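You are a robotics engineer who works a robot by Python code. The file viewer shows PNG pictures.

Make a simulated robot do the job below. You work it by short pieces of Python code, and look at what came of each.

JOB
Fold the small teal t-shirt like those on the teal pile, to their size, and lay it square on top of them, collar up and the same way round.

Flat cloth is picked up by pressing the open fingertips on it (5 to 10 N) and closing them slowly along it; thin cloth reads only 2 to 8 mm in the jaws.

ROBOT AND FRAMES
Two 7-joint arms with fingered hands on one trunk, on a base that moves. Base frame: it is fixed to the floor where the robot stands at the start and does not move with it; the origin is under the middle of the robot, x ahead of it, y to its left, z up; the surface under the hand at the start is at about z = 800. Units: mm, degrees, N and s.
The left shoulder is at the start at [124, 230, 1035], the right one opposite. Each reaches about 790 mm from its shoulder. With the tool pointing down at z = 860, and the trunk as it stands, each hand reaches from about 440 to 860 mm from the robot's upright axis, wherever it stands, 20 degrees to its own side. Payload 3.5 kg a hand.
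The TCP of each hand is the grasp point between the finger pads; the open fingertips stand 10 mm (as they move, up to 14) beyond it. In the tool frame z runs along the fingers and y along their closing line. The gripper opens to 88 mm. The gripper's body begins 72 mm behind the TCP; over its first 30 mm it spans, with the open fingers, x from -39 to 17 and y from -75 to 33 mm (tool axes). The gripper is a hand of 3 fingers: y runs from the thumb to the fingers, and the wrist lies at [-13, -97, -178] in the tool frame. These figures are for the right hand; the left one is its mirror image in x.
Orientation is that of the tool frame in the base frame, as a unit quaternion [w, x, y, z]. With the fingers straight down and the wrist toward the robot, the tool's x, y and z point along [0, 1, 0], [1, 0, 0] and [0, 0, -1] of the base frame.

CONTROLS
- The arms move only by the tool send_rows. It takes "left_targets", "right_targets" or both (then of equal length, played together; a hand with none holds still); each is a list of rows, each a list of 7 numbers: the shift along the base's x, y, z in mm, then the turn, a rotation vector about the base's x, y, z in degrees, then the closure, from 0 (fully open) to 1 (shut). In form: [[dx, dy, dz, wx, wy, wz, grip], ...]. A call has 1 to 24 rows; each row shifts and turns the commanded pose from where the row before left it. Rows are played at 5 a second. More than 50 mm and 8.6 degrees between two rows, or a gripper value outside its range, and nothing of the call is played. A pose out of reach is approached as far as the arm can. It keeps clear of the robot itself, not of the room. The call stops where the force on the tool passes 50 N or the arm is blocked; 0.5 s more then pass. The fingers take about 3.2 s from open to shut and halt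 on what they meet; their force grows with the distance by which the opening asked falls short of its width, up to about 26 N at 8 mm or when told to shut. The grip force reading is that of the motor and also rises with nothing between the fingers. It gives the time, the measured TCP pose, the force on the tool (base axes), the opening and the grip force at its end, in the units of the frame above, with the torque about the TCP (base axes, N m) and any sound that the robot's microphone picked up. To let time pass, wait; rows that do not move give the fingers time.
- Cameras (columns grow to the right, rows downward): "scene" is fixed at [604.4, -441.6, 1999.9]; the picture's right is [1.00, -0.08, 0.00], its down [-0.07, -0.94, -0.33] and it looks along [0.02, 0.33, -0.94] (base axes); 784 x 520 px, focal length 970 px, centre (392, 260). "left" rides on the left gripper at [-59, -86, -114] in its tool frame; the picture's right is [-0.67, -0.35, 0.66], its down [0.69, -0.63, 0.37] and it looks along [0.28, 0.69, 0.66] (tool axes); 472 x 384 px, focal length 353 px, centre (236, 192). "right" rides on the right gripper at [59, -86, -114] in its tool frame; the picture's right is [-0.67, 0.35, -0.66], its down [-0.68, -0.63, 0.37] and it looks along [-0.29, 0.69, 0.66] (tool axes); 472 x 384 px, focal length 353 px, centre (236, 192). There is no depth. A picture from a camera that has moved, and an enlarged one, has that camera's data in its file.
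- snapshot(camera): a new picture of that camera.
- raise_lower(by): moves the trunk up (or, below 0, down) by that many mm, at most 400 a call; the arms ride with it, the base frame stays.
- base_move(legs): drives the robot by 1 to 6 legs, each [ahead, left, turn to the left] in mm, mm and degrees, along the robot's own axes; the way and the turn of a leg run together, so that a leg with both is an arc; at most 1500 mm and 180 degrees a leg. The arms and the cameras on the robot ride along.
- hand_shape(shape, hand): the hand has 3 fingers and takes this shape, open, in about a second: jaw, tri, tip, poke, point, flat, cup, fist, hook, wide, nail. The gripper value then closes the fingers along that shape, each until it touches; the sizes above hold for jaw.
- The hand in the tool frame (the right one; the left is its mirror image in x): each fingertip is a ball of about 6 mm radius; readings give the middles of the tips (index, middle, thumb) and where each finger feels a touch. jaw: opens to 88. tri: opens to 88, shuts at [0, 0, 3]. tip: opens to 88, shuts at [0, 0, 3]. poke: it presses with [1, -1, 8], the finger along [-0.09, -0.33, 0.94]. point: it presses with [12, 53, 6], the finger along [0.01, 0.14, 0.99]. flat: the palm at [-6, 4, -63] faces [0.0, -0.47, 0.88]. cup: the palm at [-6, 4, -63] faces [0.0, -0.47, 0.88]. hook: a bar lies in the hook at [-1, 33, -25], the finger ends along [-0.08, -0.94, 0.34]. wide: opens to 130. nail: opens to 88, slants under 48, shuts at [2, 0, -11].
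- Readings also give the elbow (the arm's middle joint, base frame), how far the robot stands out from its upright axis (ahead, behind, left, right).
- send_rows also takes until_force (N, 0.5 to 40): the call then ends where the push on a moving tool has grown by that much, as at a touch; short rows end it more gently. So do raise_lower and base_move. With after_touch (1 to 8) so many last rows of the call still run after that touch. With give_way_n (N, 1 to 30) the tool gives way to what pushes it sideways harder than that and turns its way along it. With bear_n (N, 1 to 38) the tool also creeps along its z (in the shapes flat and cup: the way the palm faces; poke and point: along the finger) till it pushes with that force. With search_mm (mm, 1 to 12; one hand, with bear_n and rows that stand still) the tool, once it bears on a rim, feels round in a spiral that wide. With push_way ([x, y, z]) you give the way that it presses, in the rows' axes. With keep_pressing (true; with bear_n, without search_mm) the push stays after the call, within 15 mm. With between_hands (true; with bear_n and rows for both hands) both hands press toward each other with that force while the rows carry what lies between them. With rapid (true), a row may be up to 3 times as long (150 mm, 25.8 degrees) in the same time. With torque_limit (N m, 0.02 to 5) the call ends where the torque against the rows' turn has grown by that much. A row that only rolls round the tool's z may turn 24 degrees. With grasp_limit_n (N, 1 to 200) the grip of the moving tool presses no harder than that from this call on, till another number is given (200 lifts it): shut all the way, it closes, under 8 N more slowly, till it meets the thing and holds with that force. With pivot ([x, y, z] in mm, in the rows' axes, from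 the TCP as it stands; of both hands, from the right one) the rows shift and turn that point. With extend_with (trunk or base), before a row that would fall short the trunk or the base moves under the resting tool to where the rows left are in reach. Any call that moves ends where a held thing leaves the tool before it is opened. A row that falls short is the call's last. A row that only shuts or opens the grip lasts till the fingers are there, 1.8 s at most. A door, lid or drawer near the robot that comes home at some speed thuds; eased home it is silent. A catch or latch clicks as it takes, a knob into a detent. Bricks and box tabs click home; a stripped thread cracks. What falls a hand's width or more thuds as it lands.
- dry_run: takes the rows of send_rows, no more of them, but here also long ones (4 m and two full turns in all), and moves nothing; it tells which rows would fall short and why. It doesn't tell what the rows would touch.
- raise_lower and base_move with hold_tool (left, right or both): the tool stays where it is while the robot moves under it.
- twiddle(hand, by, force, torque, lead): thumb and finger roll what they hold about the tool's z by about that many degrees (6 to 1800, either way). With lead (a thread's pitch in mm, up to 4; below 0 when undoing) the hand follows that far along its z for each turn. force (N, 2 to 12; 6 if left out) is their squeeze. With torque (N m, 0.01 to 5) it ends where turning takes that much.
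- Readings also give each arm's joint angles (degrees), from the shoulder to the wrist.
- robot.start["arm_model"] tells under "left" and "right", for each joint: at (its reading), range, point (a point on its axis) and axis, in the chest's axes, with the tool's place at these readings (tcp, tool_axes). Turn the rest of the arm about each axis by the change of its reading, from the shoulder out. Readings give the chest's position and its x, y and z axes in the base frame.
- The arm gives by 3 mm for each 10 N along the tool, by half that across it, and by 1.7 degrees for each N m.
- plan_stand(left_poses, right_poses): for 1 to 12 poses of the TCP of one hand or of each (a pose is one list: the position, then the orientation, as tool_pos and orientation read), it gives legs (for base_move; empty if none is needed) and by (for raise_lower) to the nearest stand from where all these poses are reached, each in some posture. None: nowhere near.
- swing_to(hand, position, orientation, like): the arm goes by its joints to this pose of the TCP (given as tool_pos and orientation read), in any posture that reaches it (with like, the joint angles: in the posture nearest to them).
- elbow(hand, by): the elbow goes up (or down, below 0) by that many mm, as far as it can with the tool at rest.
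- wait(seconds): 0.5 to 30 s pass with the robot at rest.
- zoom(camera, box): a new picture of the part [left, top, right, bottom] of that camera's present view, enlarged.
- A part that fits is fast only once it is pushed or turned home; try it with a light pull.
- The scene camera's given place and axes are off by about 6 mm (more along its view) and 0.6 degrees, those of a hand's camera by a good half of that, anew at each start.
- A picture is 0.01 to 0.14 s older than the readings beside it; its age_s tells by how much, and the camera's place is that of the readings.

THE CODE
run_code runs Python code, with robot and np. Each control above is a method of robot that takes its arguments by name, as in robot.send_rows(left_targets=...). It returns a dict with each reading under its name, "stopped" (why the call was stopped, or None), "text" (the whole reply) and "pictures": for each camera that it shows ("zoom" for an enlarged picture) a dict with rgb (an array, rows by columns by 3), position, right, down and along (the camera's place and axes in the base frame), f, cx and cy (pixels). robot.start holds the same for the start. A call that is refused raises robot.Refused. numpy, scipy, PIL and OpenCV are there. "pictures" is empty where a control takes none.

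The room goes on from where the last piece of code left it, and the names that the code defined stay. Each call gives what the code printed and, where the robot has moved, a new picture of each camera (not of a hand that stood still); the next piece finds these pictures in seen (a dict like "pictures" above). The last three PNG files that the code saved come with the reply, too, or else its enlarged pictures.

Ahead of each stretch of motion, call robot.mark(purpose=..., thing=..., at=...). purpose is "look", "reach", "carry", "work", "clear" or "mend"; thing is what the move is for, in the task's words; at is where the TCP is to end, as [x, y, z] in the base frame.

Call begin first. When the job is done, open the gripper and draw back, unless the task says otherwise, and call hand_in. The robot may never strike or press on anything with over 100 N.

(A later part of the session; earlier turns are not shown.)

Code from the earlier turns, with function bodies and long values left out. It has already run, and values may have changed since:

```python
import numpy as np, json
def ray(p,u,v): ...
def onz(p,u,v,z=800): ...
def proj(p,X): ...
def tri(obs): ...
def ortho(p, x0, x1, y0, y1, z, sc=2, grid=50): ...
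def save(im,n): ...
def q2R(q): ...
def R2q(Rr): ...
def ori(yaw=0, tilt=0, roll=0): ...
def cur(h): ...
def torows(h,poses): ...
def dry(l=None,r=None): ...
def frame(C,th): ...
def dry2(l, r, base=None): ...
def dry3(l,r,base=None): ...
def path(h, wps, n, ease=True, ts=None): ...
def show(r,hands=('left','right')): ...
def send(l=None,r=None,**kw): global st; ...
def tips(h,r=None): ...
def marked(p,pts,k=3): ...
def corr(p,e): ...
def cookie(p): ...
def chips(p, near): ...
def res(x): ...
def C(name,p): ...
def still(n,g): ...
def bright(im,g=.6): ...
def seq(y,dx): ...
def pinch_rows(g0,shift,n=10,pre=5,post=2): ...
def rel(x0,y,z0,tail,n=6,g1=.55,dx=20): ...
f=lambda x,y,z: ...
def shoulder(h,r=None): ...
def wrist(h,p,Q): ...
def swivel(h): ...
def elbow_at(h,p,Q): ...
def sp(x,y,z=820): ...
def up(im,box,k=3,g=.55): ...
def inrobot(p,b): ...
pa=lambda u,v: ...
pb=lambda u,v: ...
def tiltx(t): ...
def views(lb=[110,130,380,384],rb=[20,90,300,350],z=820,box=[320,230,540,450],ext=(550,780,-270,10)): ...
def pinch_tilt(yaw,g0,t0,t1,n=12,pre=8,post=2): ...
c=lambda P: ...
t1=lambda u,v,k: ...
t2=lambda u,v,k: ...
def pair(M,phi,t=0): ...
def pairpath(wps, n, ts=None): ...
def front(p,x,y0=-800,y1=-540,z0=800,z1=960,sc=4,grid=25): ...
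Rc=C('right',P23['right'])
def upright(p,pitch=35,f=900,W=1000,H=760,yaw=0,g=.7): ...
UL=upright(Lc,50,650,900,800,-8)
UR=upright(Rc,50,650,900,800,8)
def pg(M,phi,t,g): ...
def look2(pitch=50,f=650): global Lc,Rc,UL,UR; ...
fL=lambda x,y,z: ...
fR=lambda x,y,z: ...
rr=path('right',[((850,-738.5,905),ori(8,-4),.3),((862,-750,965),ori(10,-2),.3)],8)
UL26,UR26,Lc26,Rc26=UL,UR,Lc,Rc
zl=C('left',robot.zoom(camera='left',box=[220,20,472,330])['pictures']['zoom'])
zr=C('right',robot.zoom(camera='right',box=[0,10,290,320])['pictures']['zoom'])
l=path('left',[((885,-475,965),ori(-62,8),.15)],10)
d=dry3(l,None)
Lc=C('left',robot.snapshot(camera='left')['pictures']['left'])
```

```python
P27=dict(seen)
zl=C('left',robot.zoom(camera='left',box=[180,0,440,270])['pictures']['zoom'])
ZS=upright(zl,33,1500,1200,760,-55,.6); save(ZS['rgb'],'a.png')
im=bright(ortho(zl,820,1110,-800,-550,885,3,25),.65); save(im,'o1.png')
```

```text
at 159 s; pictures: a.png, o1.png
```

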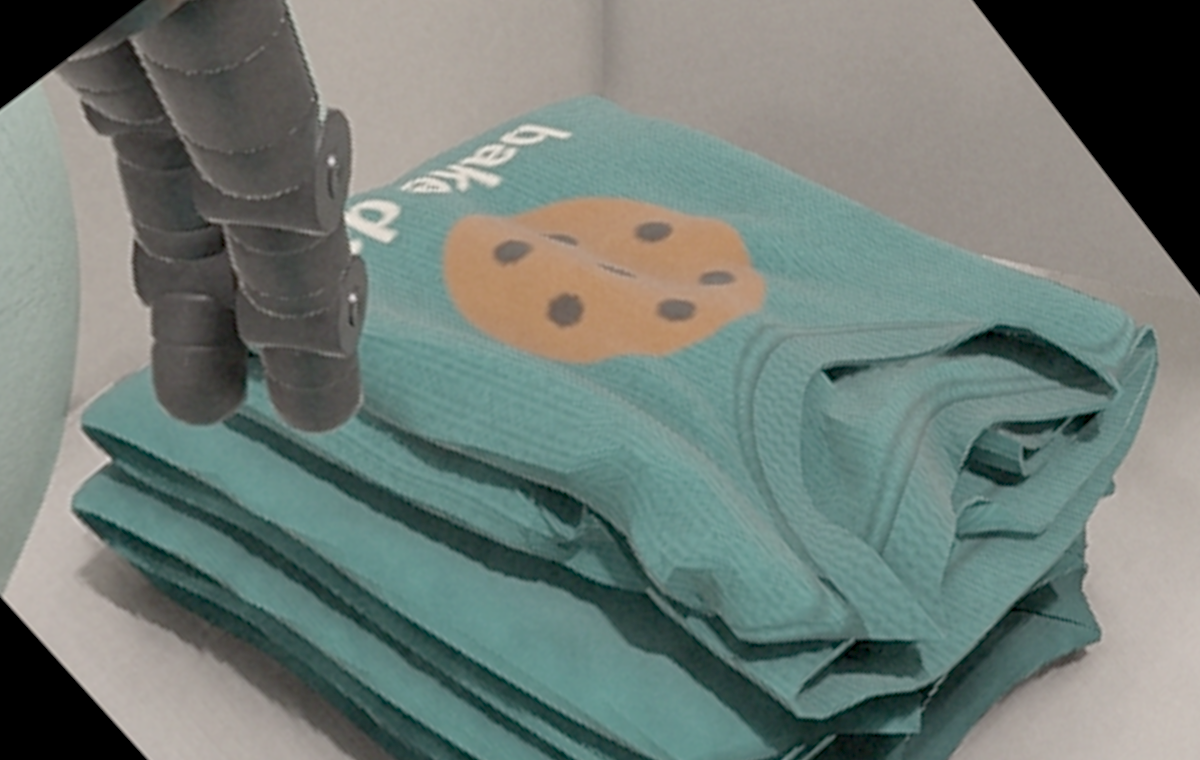

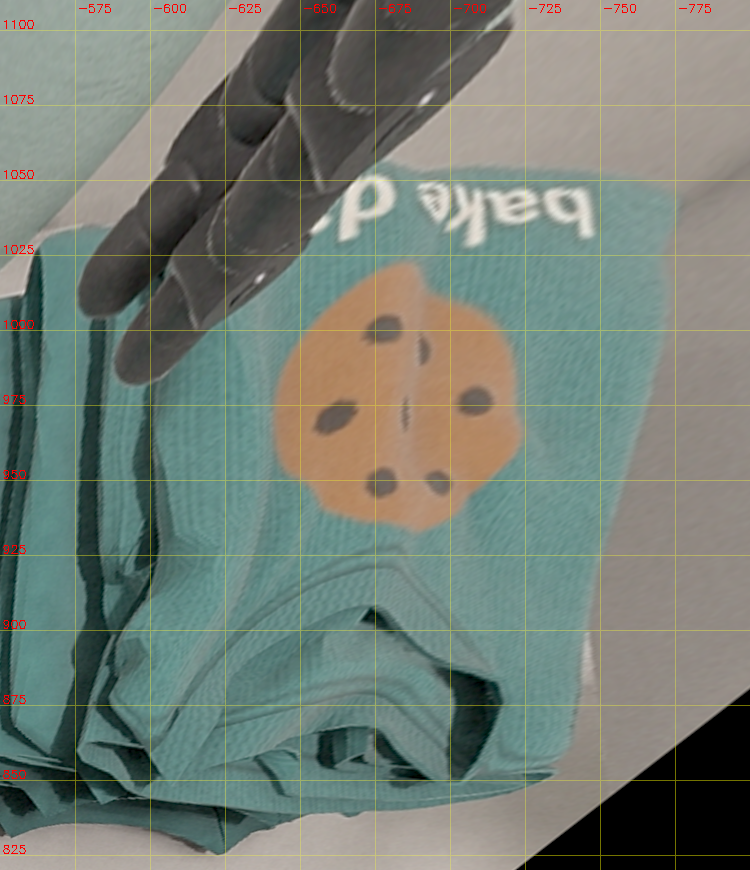

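```python
for n,a,b in [('farR',(597,97),(UL26,722,212)),('b',(570,132),(UL26,630,240)),('dot',(511,251),(UL26,451,312)),('dotL',(565,309),(UL26,430,376)),('dotR',(653,231),(UL26,576,350)),('Ltip',(945,640),(UL26,330,795)),('Lsh',(742,640),(UL26,237,690)),('hemL',(797,712),(UL26,226,742)),('Rtip',(1115,393),(UL26,738,738)),('Rsh',(1130,318),(UL26,893,668))]:
    print(n,tri([(ZS,*a),b]))
print('pile far-left',onz(ZS,82,420,856),'pile hem corner',onz(ZS,790,757,850))
print('left edge low',[onz(ZS,u,v,866)[:2] for u,v in [(230,420),(400,512),(600,585)]],'top',[onz(ZS,u,v,880)[:2] for u,v in [(365,412),(480,460),(600,515)]])
```

```text
farR (array([1035.5, -766. ,  890.3]), [array([-1.2, -2.3]), array([0.1, 2.2])])
b (array([1015.7, -725.3,  897.3]), [array([0.3, 0.5]), array([-0. , -0.5])])
dot (array([ 986.4, -660.3,  897.2]), [array([-0.3, -0.4]), array([0. , 0.4])])
dotL (array([ 963.3, -650.9,  893.1]), [array([-0.1, -0.1]), array([0. , 0.1])])
dotR (array([ 968.6, -696. ,  892.8]), [array([-0.3, -0.5]), array([0. , 0.5])])
Ltip (array([ 850.5, -614.6,  877.9]), [array([-1.3, -1.2]), array([0. , 1.5])])
Lsh (array([ 880.5, -593.8,  876.5]), [array([3.4, 3.5]), array([-0.1, -3.8])])
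hemL (array([ 868.5, -590.4,  870.1]), [array([-5.6, -5.6]), array([-0.1,  6.4])])
Rtip (array([ 849.8, -705.6,  882.5]), [array([3. , 2.4]), array([-0.7, -3.9])])
Rsh (array([ 861.7, -750.1,  877.7]), [array([-2.6, -2.3]), array([0.7, 3.7])])
pile far-left [1067.6 -588.2  856. ] pile hem corner [ 870.7 -596.8  850. ]
left edge low [array([1025.4, -600.1]), array([ 968.7, -596.5]), array([ 919. , -601.8])] top [array([ 986.4, -606.4]), array([ 953.9, -606.9]), array([ 922. , -606.1])]
at 159 s; pictures: none, as the robot has not moved
```

```python
robot.mark(purpose='reach',thing='folded edge of the teal t-shirt',at=[1028,-628,900])
QL=tiltx(30)*ori(-30); QR=tiltx(30)*ori(10)
l=path('left',[((985,-595,950),tiltx(25)*ori(-38),.75),((1029,-628,920),QL,.85),((1030,-628,893),QL,.85)],16,ts=[0,7,10,12])
rr=path('right',[((965,-745,950),tiltx(22)*ori(10),.75),((1017,-740,920),QR,.85),((1018,-740,893),QR,.85)],16,ts=[0,7,10,12])
d=dry3(l+[((1030,-628,880),QL,.85),((1046,-616,880),QL,.85)],rr+[((1018,-740,880),QR,.85),((1042,-736,880),QR,.85)]); print(d)
if d.startswith('every'):
    send(l,rr)
    robot.mark(purpose='work',thing='folded edge of the teal t-shirt',at=[1043,-617,884])
    n=7; dl=np.array([13,11])/n; dr=np.array([21,4])/n
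    rowsL=still(7,.85)+[[float(dl[0]),float(dl[1]),0,0,0,0,.85]]*n; rowsR=still(7,.85)+[[float(dr[0]),float(dr[1]),0,0,0,0,.85]]*n
    st=robot.send_rows(left_targets=rowsL,right_targets=rowsR,bear_n=4,push_way=[0,0,-1]); show(st)
    look2(25,750)
```

```text
every row is in reach
stopped None clock 163.4
left tool_pos=[1030.4, -629.0, 893.4] wrist_force=[0.0, 4.7, -0.1] opening=13.6 grip_force=0.1 elbow=[693.0, -341.0, 1014.0] joint angles=[105.9, 21.4, -71.1, 45.9, 48.7, -52.9, 58.6]
right tool_pos=[1017.9, -740.7, 893.2] wrist_force=[2.8, -2.1, -0.5] opening=12.9 grip_force=0.0 elbow=[575.0, -843.0, 1080.0] joint angles=[115.3, 45.8, -107.3, 60.9, 55.1, -16.9, 69.5]
  > left joints allow a turn about the tool's z of: [20.0, -40.0]
  > right joints allow a turn about the tool's z of: [70.0, 0.0]
stopped None clock 166.7
left tool_pos=[1042.4, -617.6, 885.3] wrist_force=[-2.8, 1.4, 3.0] opening=11.9 grip_force=0.0 elbow=[693.0, -342.0, 1009.0] joint angles=[105.1, 21.0, -70.9, 42.1, 48.7, -49.0, 55.0]
right tool_pos=[1038.9, -737.2, 887.0] wrist_force=[-0.7, -0.5, 5.3] opening=13.9 grip_force=0.2 elbow=[592.0, -803.0, 1080.0] joint angles=[118.3, 37.4, -120.8, 49.1, 72.3, -7.4, 59.4]
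  > left joints allow a turn about the tool's z of: [10.0, -30.0]
  > right joints allow a turn about the tool's z of: [70.0, 0.0]
at 167 s; pictures: scene, right, left, a.png, b.png
```

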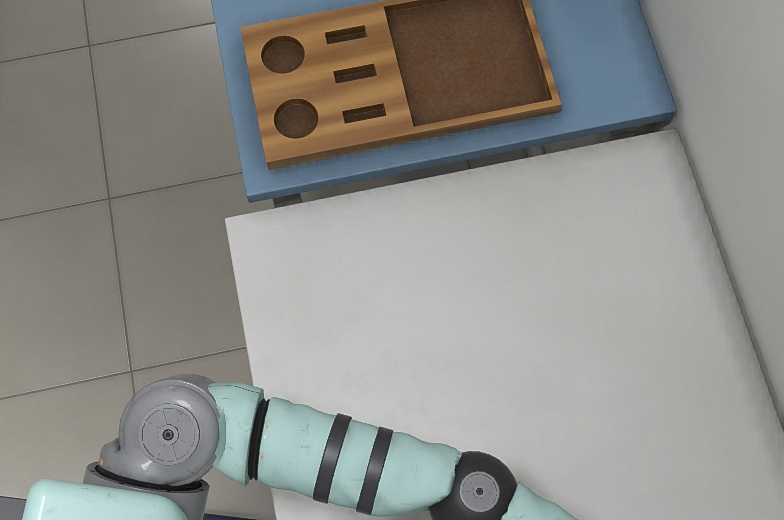

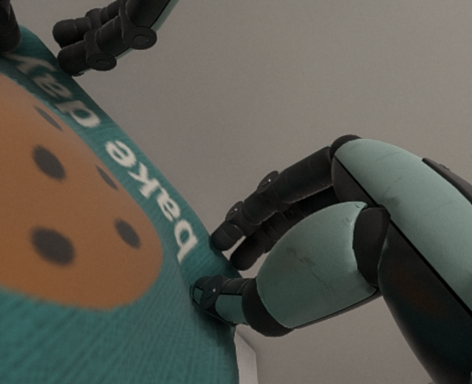

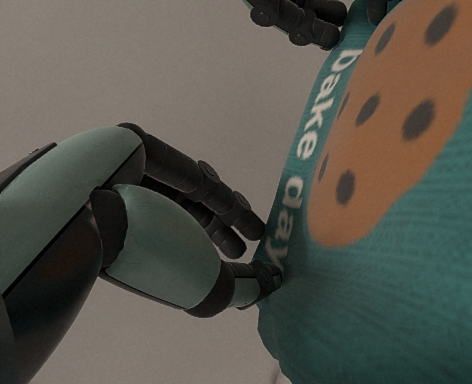

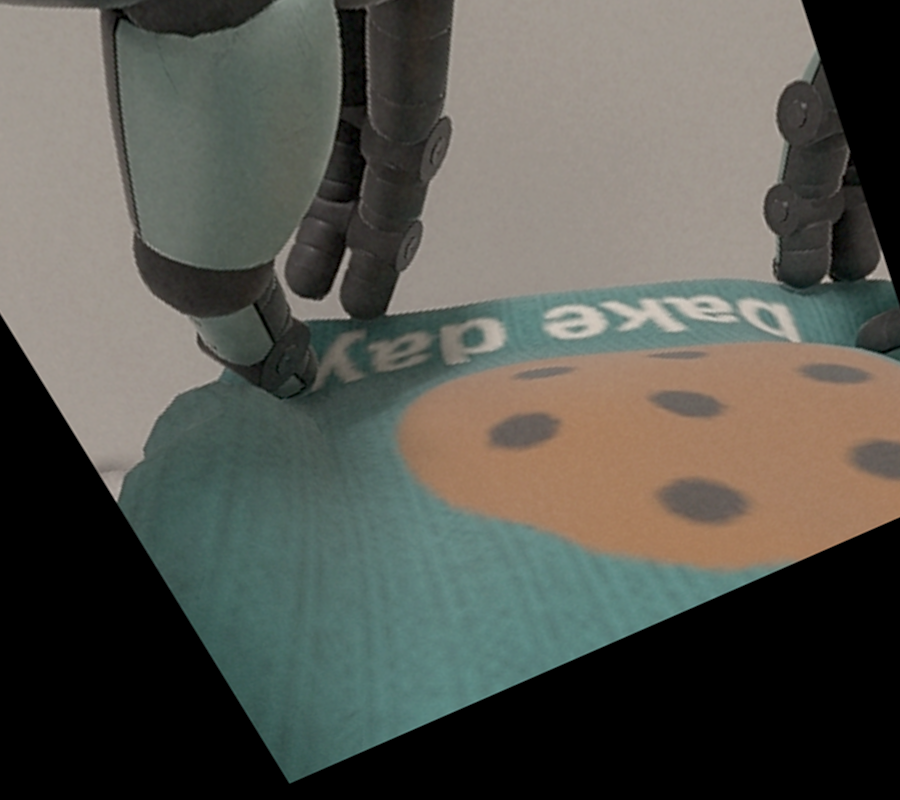

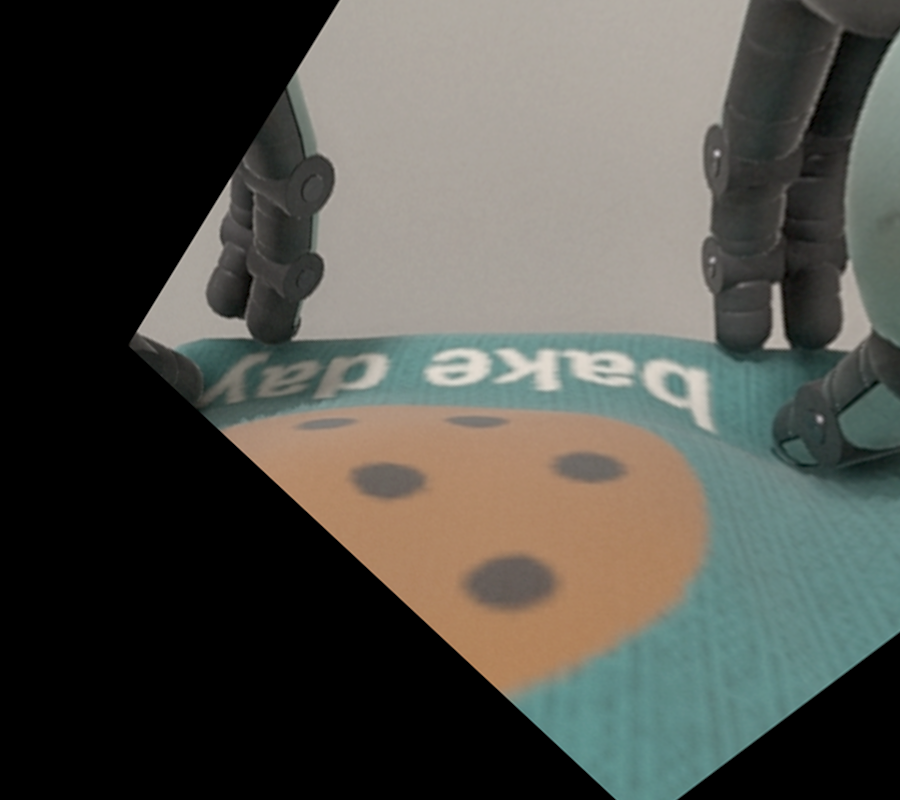

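```python
robot.mark(purpose='clear',thing='folded teal t-shirt',at=[865,-595,985])
l=path('left',[((1038,-617,915),QL,.85),((975,-608,965),tiltx(18)*ori(-25),.5),((868,-595,985),ori(-18,-2),.15)],14,ts=[0,2.5,6,11])
rr=path('right',[((1035,-737,915),QR,.85),((975,-745,965),tiltx(18)*ori(10),.5),((868,-752,985),ori(10,-2),.15)],14,ts=[0,2.5,6,11])
d=dry3(l,rr); print(d)
if d.startswith('every'): send(l,rr)
zl=C('left',robot.zoom(camera='left',box=[170,10,472,345])['pictures']['zoom']); zr=C('right',robot.zoom(camera='right',box=[0,0,310,335])['pictures']['zoom'])
UL=upright(zl,53,1150,1000,900,-14,.65); UR=upright(zr,53,1150,1000,900,12,.65); save(UL['rgb'],'a.png'); save(UR['rgb'],'b.png')
save(np.hstack([bright(ortho(zl,820,1100,-790,-560,882,2.8,25),.65),bright(ortho(zr,820,1100,-790,-560,882,2.8,25),.65)]),'o1.png')
```

```text
every row is in reach
stopped None clock 171.0
left tool_pos=[868.4, -594.0, 983.9] wrist_force=[-0.7, 0.7, -0.4] opening=77.2 grip_force=0.0 elbow=[699.0, -290.0, 1084.0] joint angles=[114.8, 34.2, -61.1, 74.6, 99.4, -106.7, 90.9]
right tool_pos=[868.4, -750.9, 983.1] wrist_force=[2.4, -0.5, -0.3] opening=76.2 grip_force=0.1 elbow=[506.0, -876.0, 1183.0] joint angles=[137.6, 60.8, -112.3, 78.7, 128.4, -58.2, 35.2]
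  > left joints allow a turn about the tool's z of: [90.0, -60.0]
  > right joints allow a turn about the tool's z of: [110.0, -60.0]
at 171 s; pictures: scene, right, left, a.png, b.png, o1.png
```

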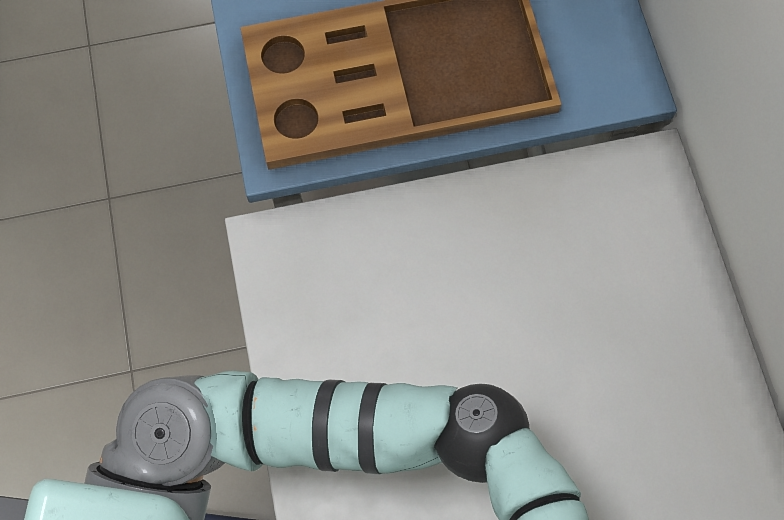

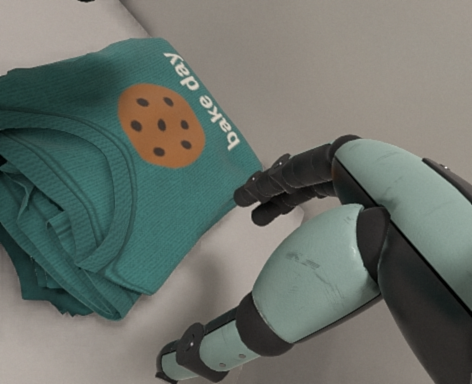

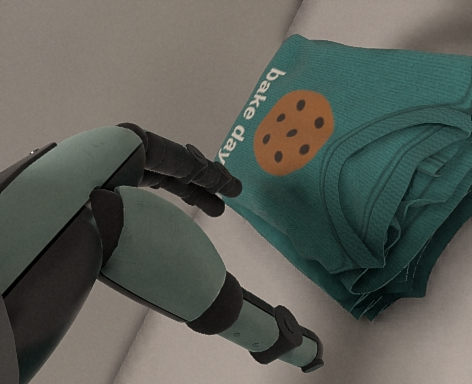

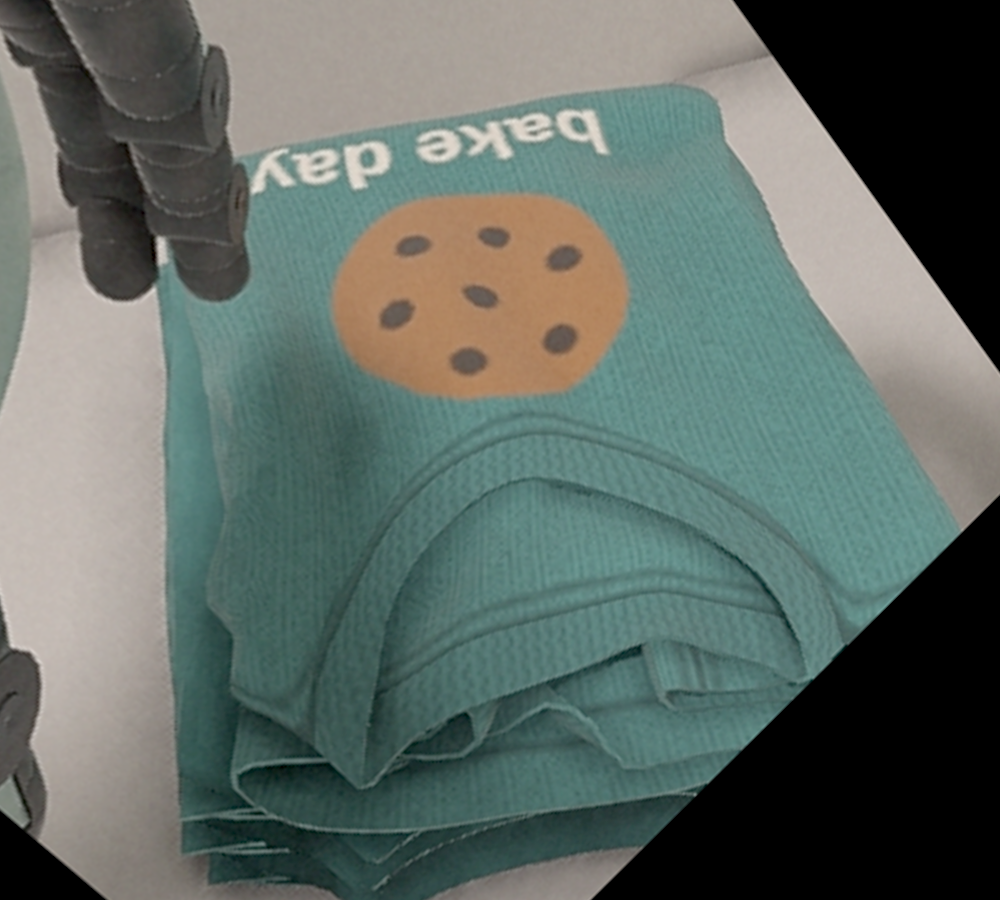

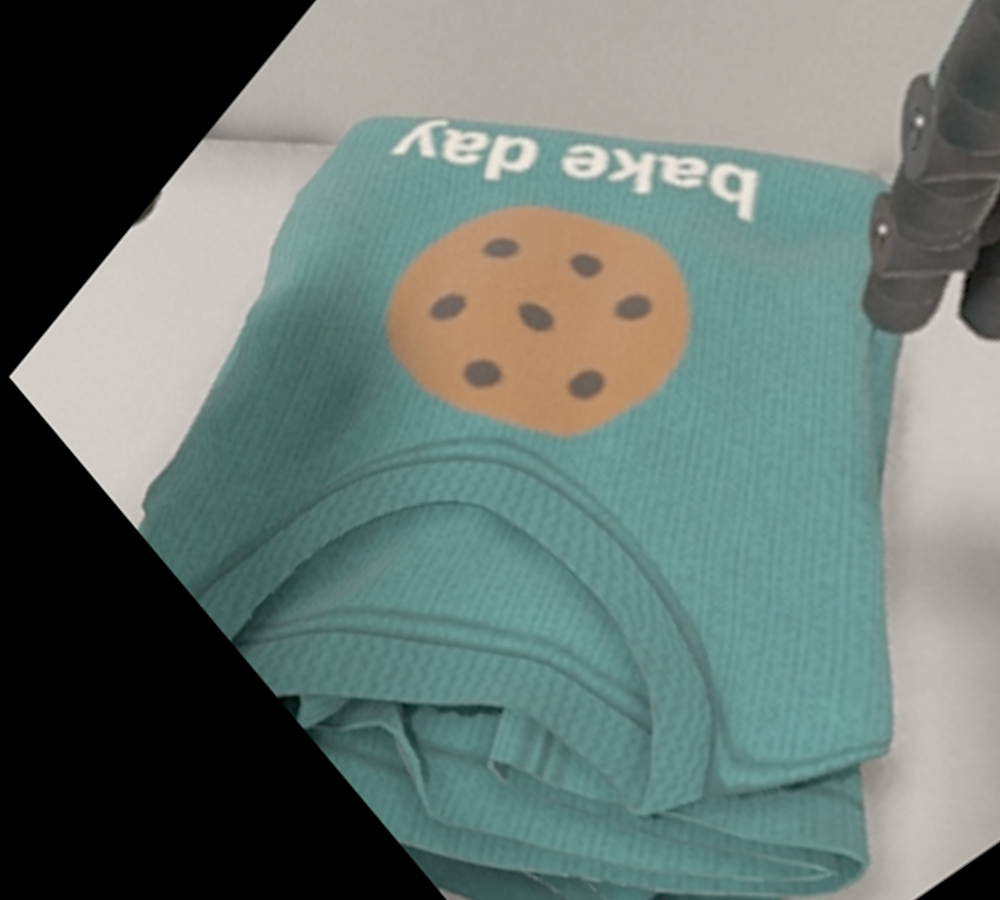

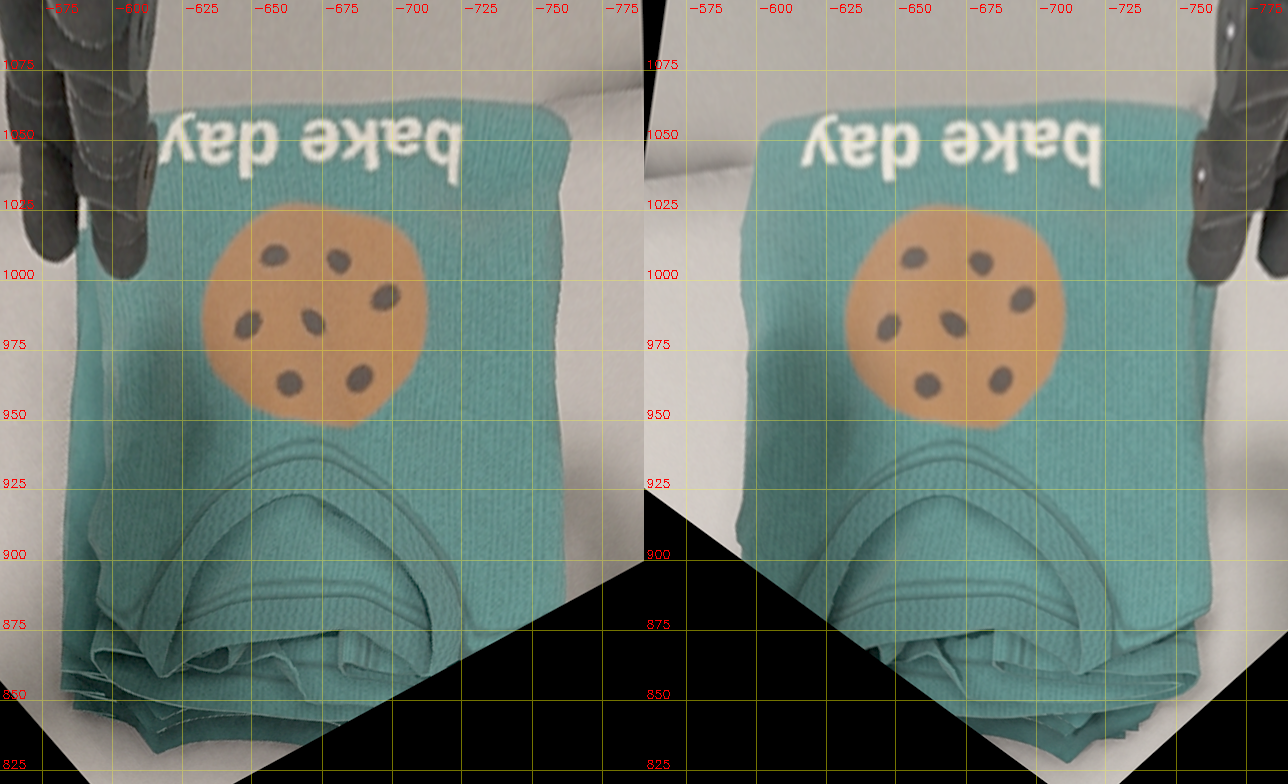

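```python
for n,a,b in [('cookie',(480,296),(536,317)),('dot',(413,245),(500,247)),('dotR',(563,258),(633,307)),('dot near',(467,361),(482,374)),('b',(606,152),(750,219)),('d',(354,189),(487,178)),('neck',(535,478),(452,501)),('Rtip',(808,680),(646,815)),('hem',(625,767),(430,815))]:
    print(n,tri([(UL,*a),(UR,*b)]))
for z in (878,886): print(z,'farL',onz(UR,355,123,z)[:2],'farR',onz(UL,716,100,z)[:2],'Lsh',onz(UL,232,690,z)[:2],'Rsh',onz(UR,890,750,z)[:2],'Ltip',onz(UL,360,788,z)[:2],'midL',onz(UR,240,340,z)[:2],'midR',onz(UL,820,310,z)[:2])
print('hem corners',onz(UL,233,778,870),onz(UR,869,865,868),'hem mid',onz(UL,520,828,862))
print('pile tips',onz(UL,378,864,848))
```

```text
cookie (array([ 982.1, -670.9,  884.9]), [array([0.2, 1. ]), array([ 0.1, -1.1])])
dot (array([1002.7, -657.1,  887.8]), [array([0.2, 0.9]), array([ 0.1, -0.9])])
dotR (array([ 987.1, -695.2,  888.6]), [array([0.1, 0.7]), array([ 0.1, -0.8])])
dot near (array([ 958.3, -662. ,  887.3]), [array([0.3, 1.4]), array([ 0.2, -1.4])])
b (array([1034.2, -722.3,  882.3]), [array([0.1, 0.9]), array([ 0.1, -1. ])])
d (array([1036.8, -645.9,  881.6]), [array([0.2, 0.8]), array([ 0.1, -0.9])])
neck (array([ 910.3, -666.3,  901.2]), [array([-0.1, -0.5]), array([-0.1,  0.5])])
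Rtip (array([ 863.1, -716.8,  871.5]), [array([-0.4, -1. ]), array([-0.1,  1.2])])
hem (array([ 856.7, -673.1,  863.6]), [array([-0.3, -1. ]), array([-0.2,  1.1])])
878 farL [1057.5 -599.5] farR [1056.  -766.2] Lsh [ 887.9 -593.9] Rsh [ 884.6 -763.2] Ltip [ 860.1 -616.7] midL [ 964.  -595.6] midR [ 961.6 -761. ]
886 farL [1047.5 -603.2] farR [1046.  -761.2] Lsh [ 883.8 -594.9] Rsh [ 880.8 -761.1] Ltip [ 856.9 -617. ] midL [ 957.3 -599.5] midR [ 954.9 -756.2]
hem corners [ 871.9 -590.9  870. ] [ 863.9 -761.9  868. ] hem mid [ 849.6 -647.7  862. ]
pile tips [ 854.  -616.8  848. ]
at 171 s; pictures: none, as the robot has not moved
```

```python
robot.mark(purpose='clear',thing='folded teal t-shirt',at=[745,-540,1020])
l=path('left',[((745,-540,1020),ori(-22,4),0)],8); rr=path('right',[((750,-745,1020),ori(10,4),0)],8)
d=dry3(l,rr); print(d)
if d.startswith('every'): send(l,rr)
look2(38,1100)
```

```text
every row is in reach
stopped None clock 173.6
left tool_pos=[744.9, -540.9, 1020.0] wrist_force=[-1.2, 2.1, -0.4] opening=80.9 grip_force=0.1 elbow=[685.0, -210.0, 1131.0] joint angles=[120.6, 51.1, -62.5, 112.2, 111.4, -113.1, 114.1]
right tool_pos=[749.5, -745.3, 1020.3] wrist_force=[0.8, -0.3, -0.2] opening=81.3 grip_force=0.1 elbow=[402.0, -936.0, 1202.0] joint angles=[152.8, 81.7, -115.6, 112.1, 114.8, -59.5, 54.8]
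  > left joints allow a turn about the tool's z of: [120.0, -80.0]
  > right joints allow a turn about the tool's z of: [110.0, -80.0]
at 174 s; pictures: scene, right, left, a.png, b.png
```

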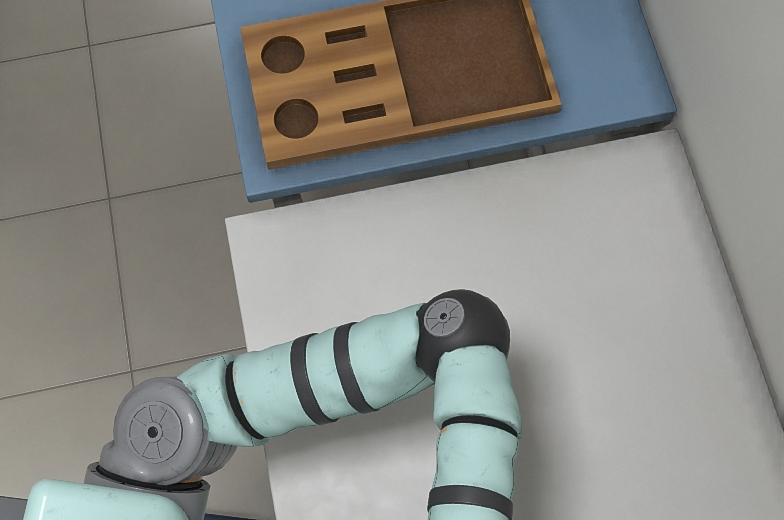

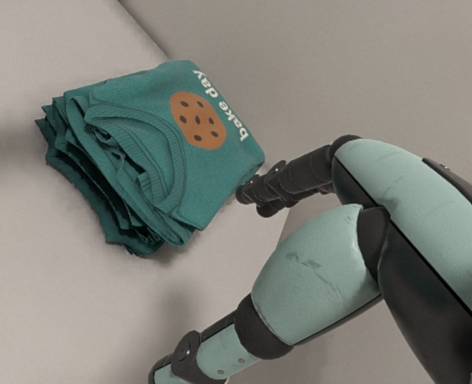

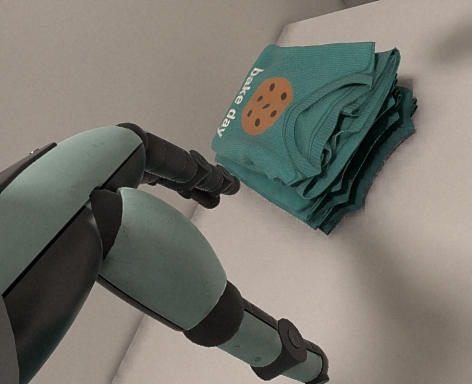

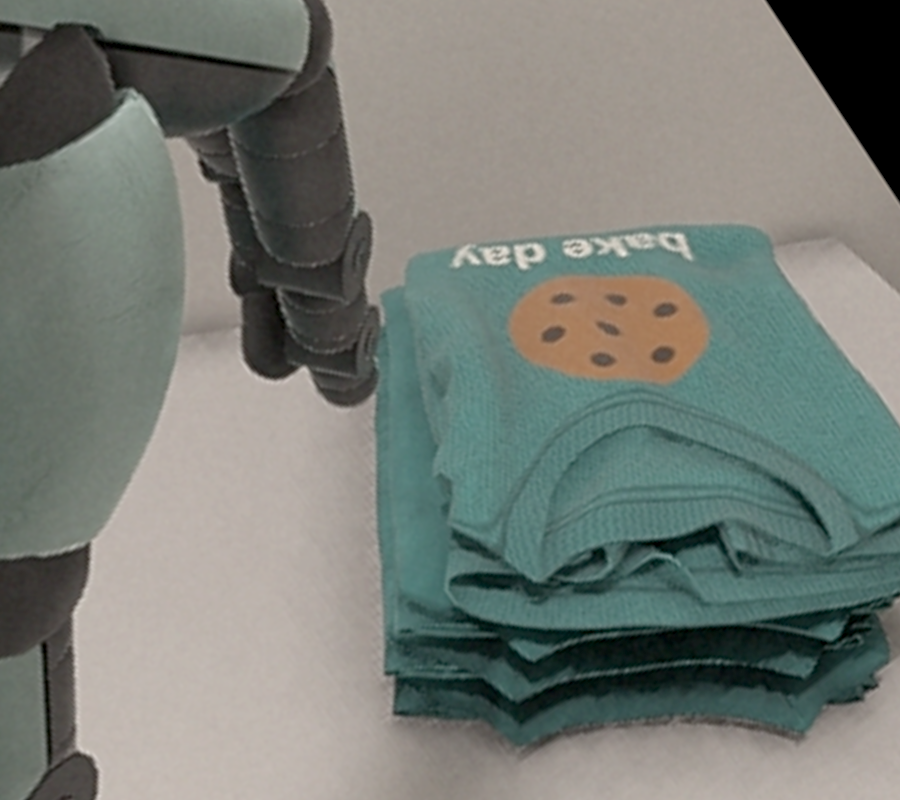

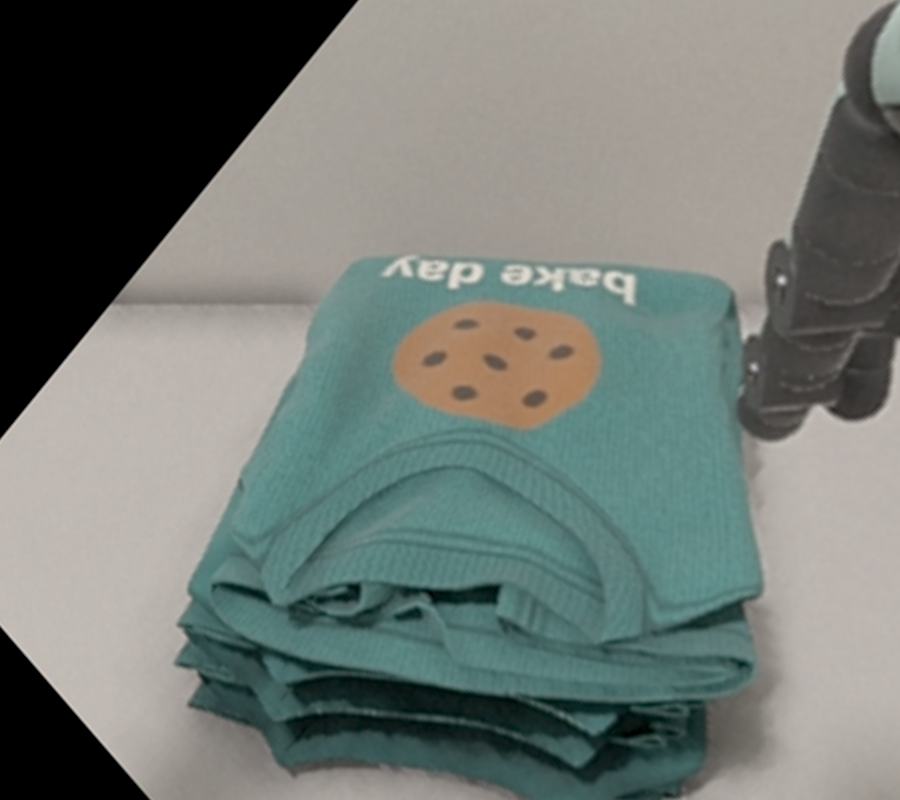

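Request:
hand_in()

```text
Handed in.
```

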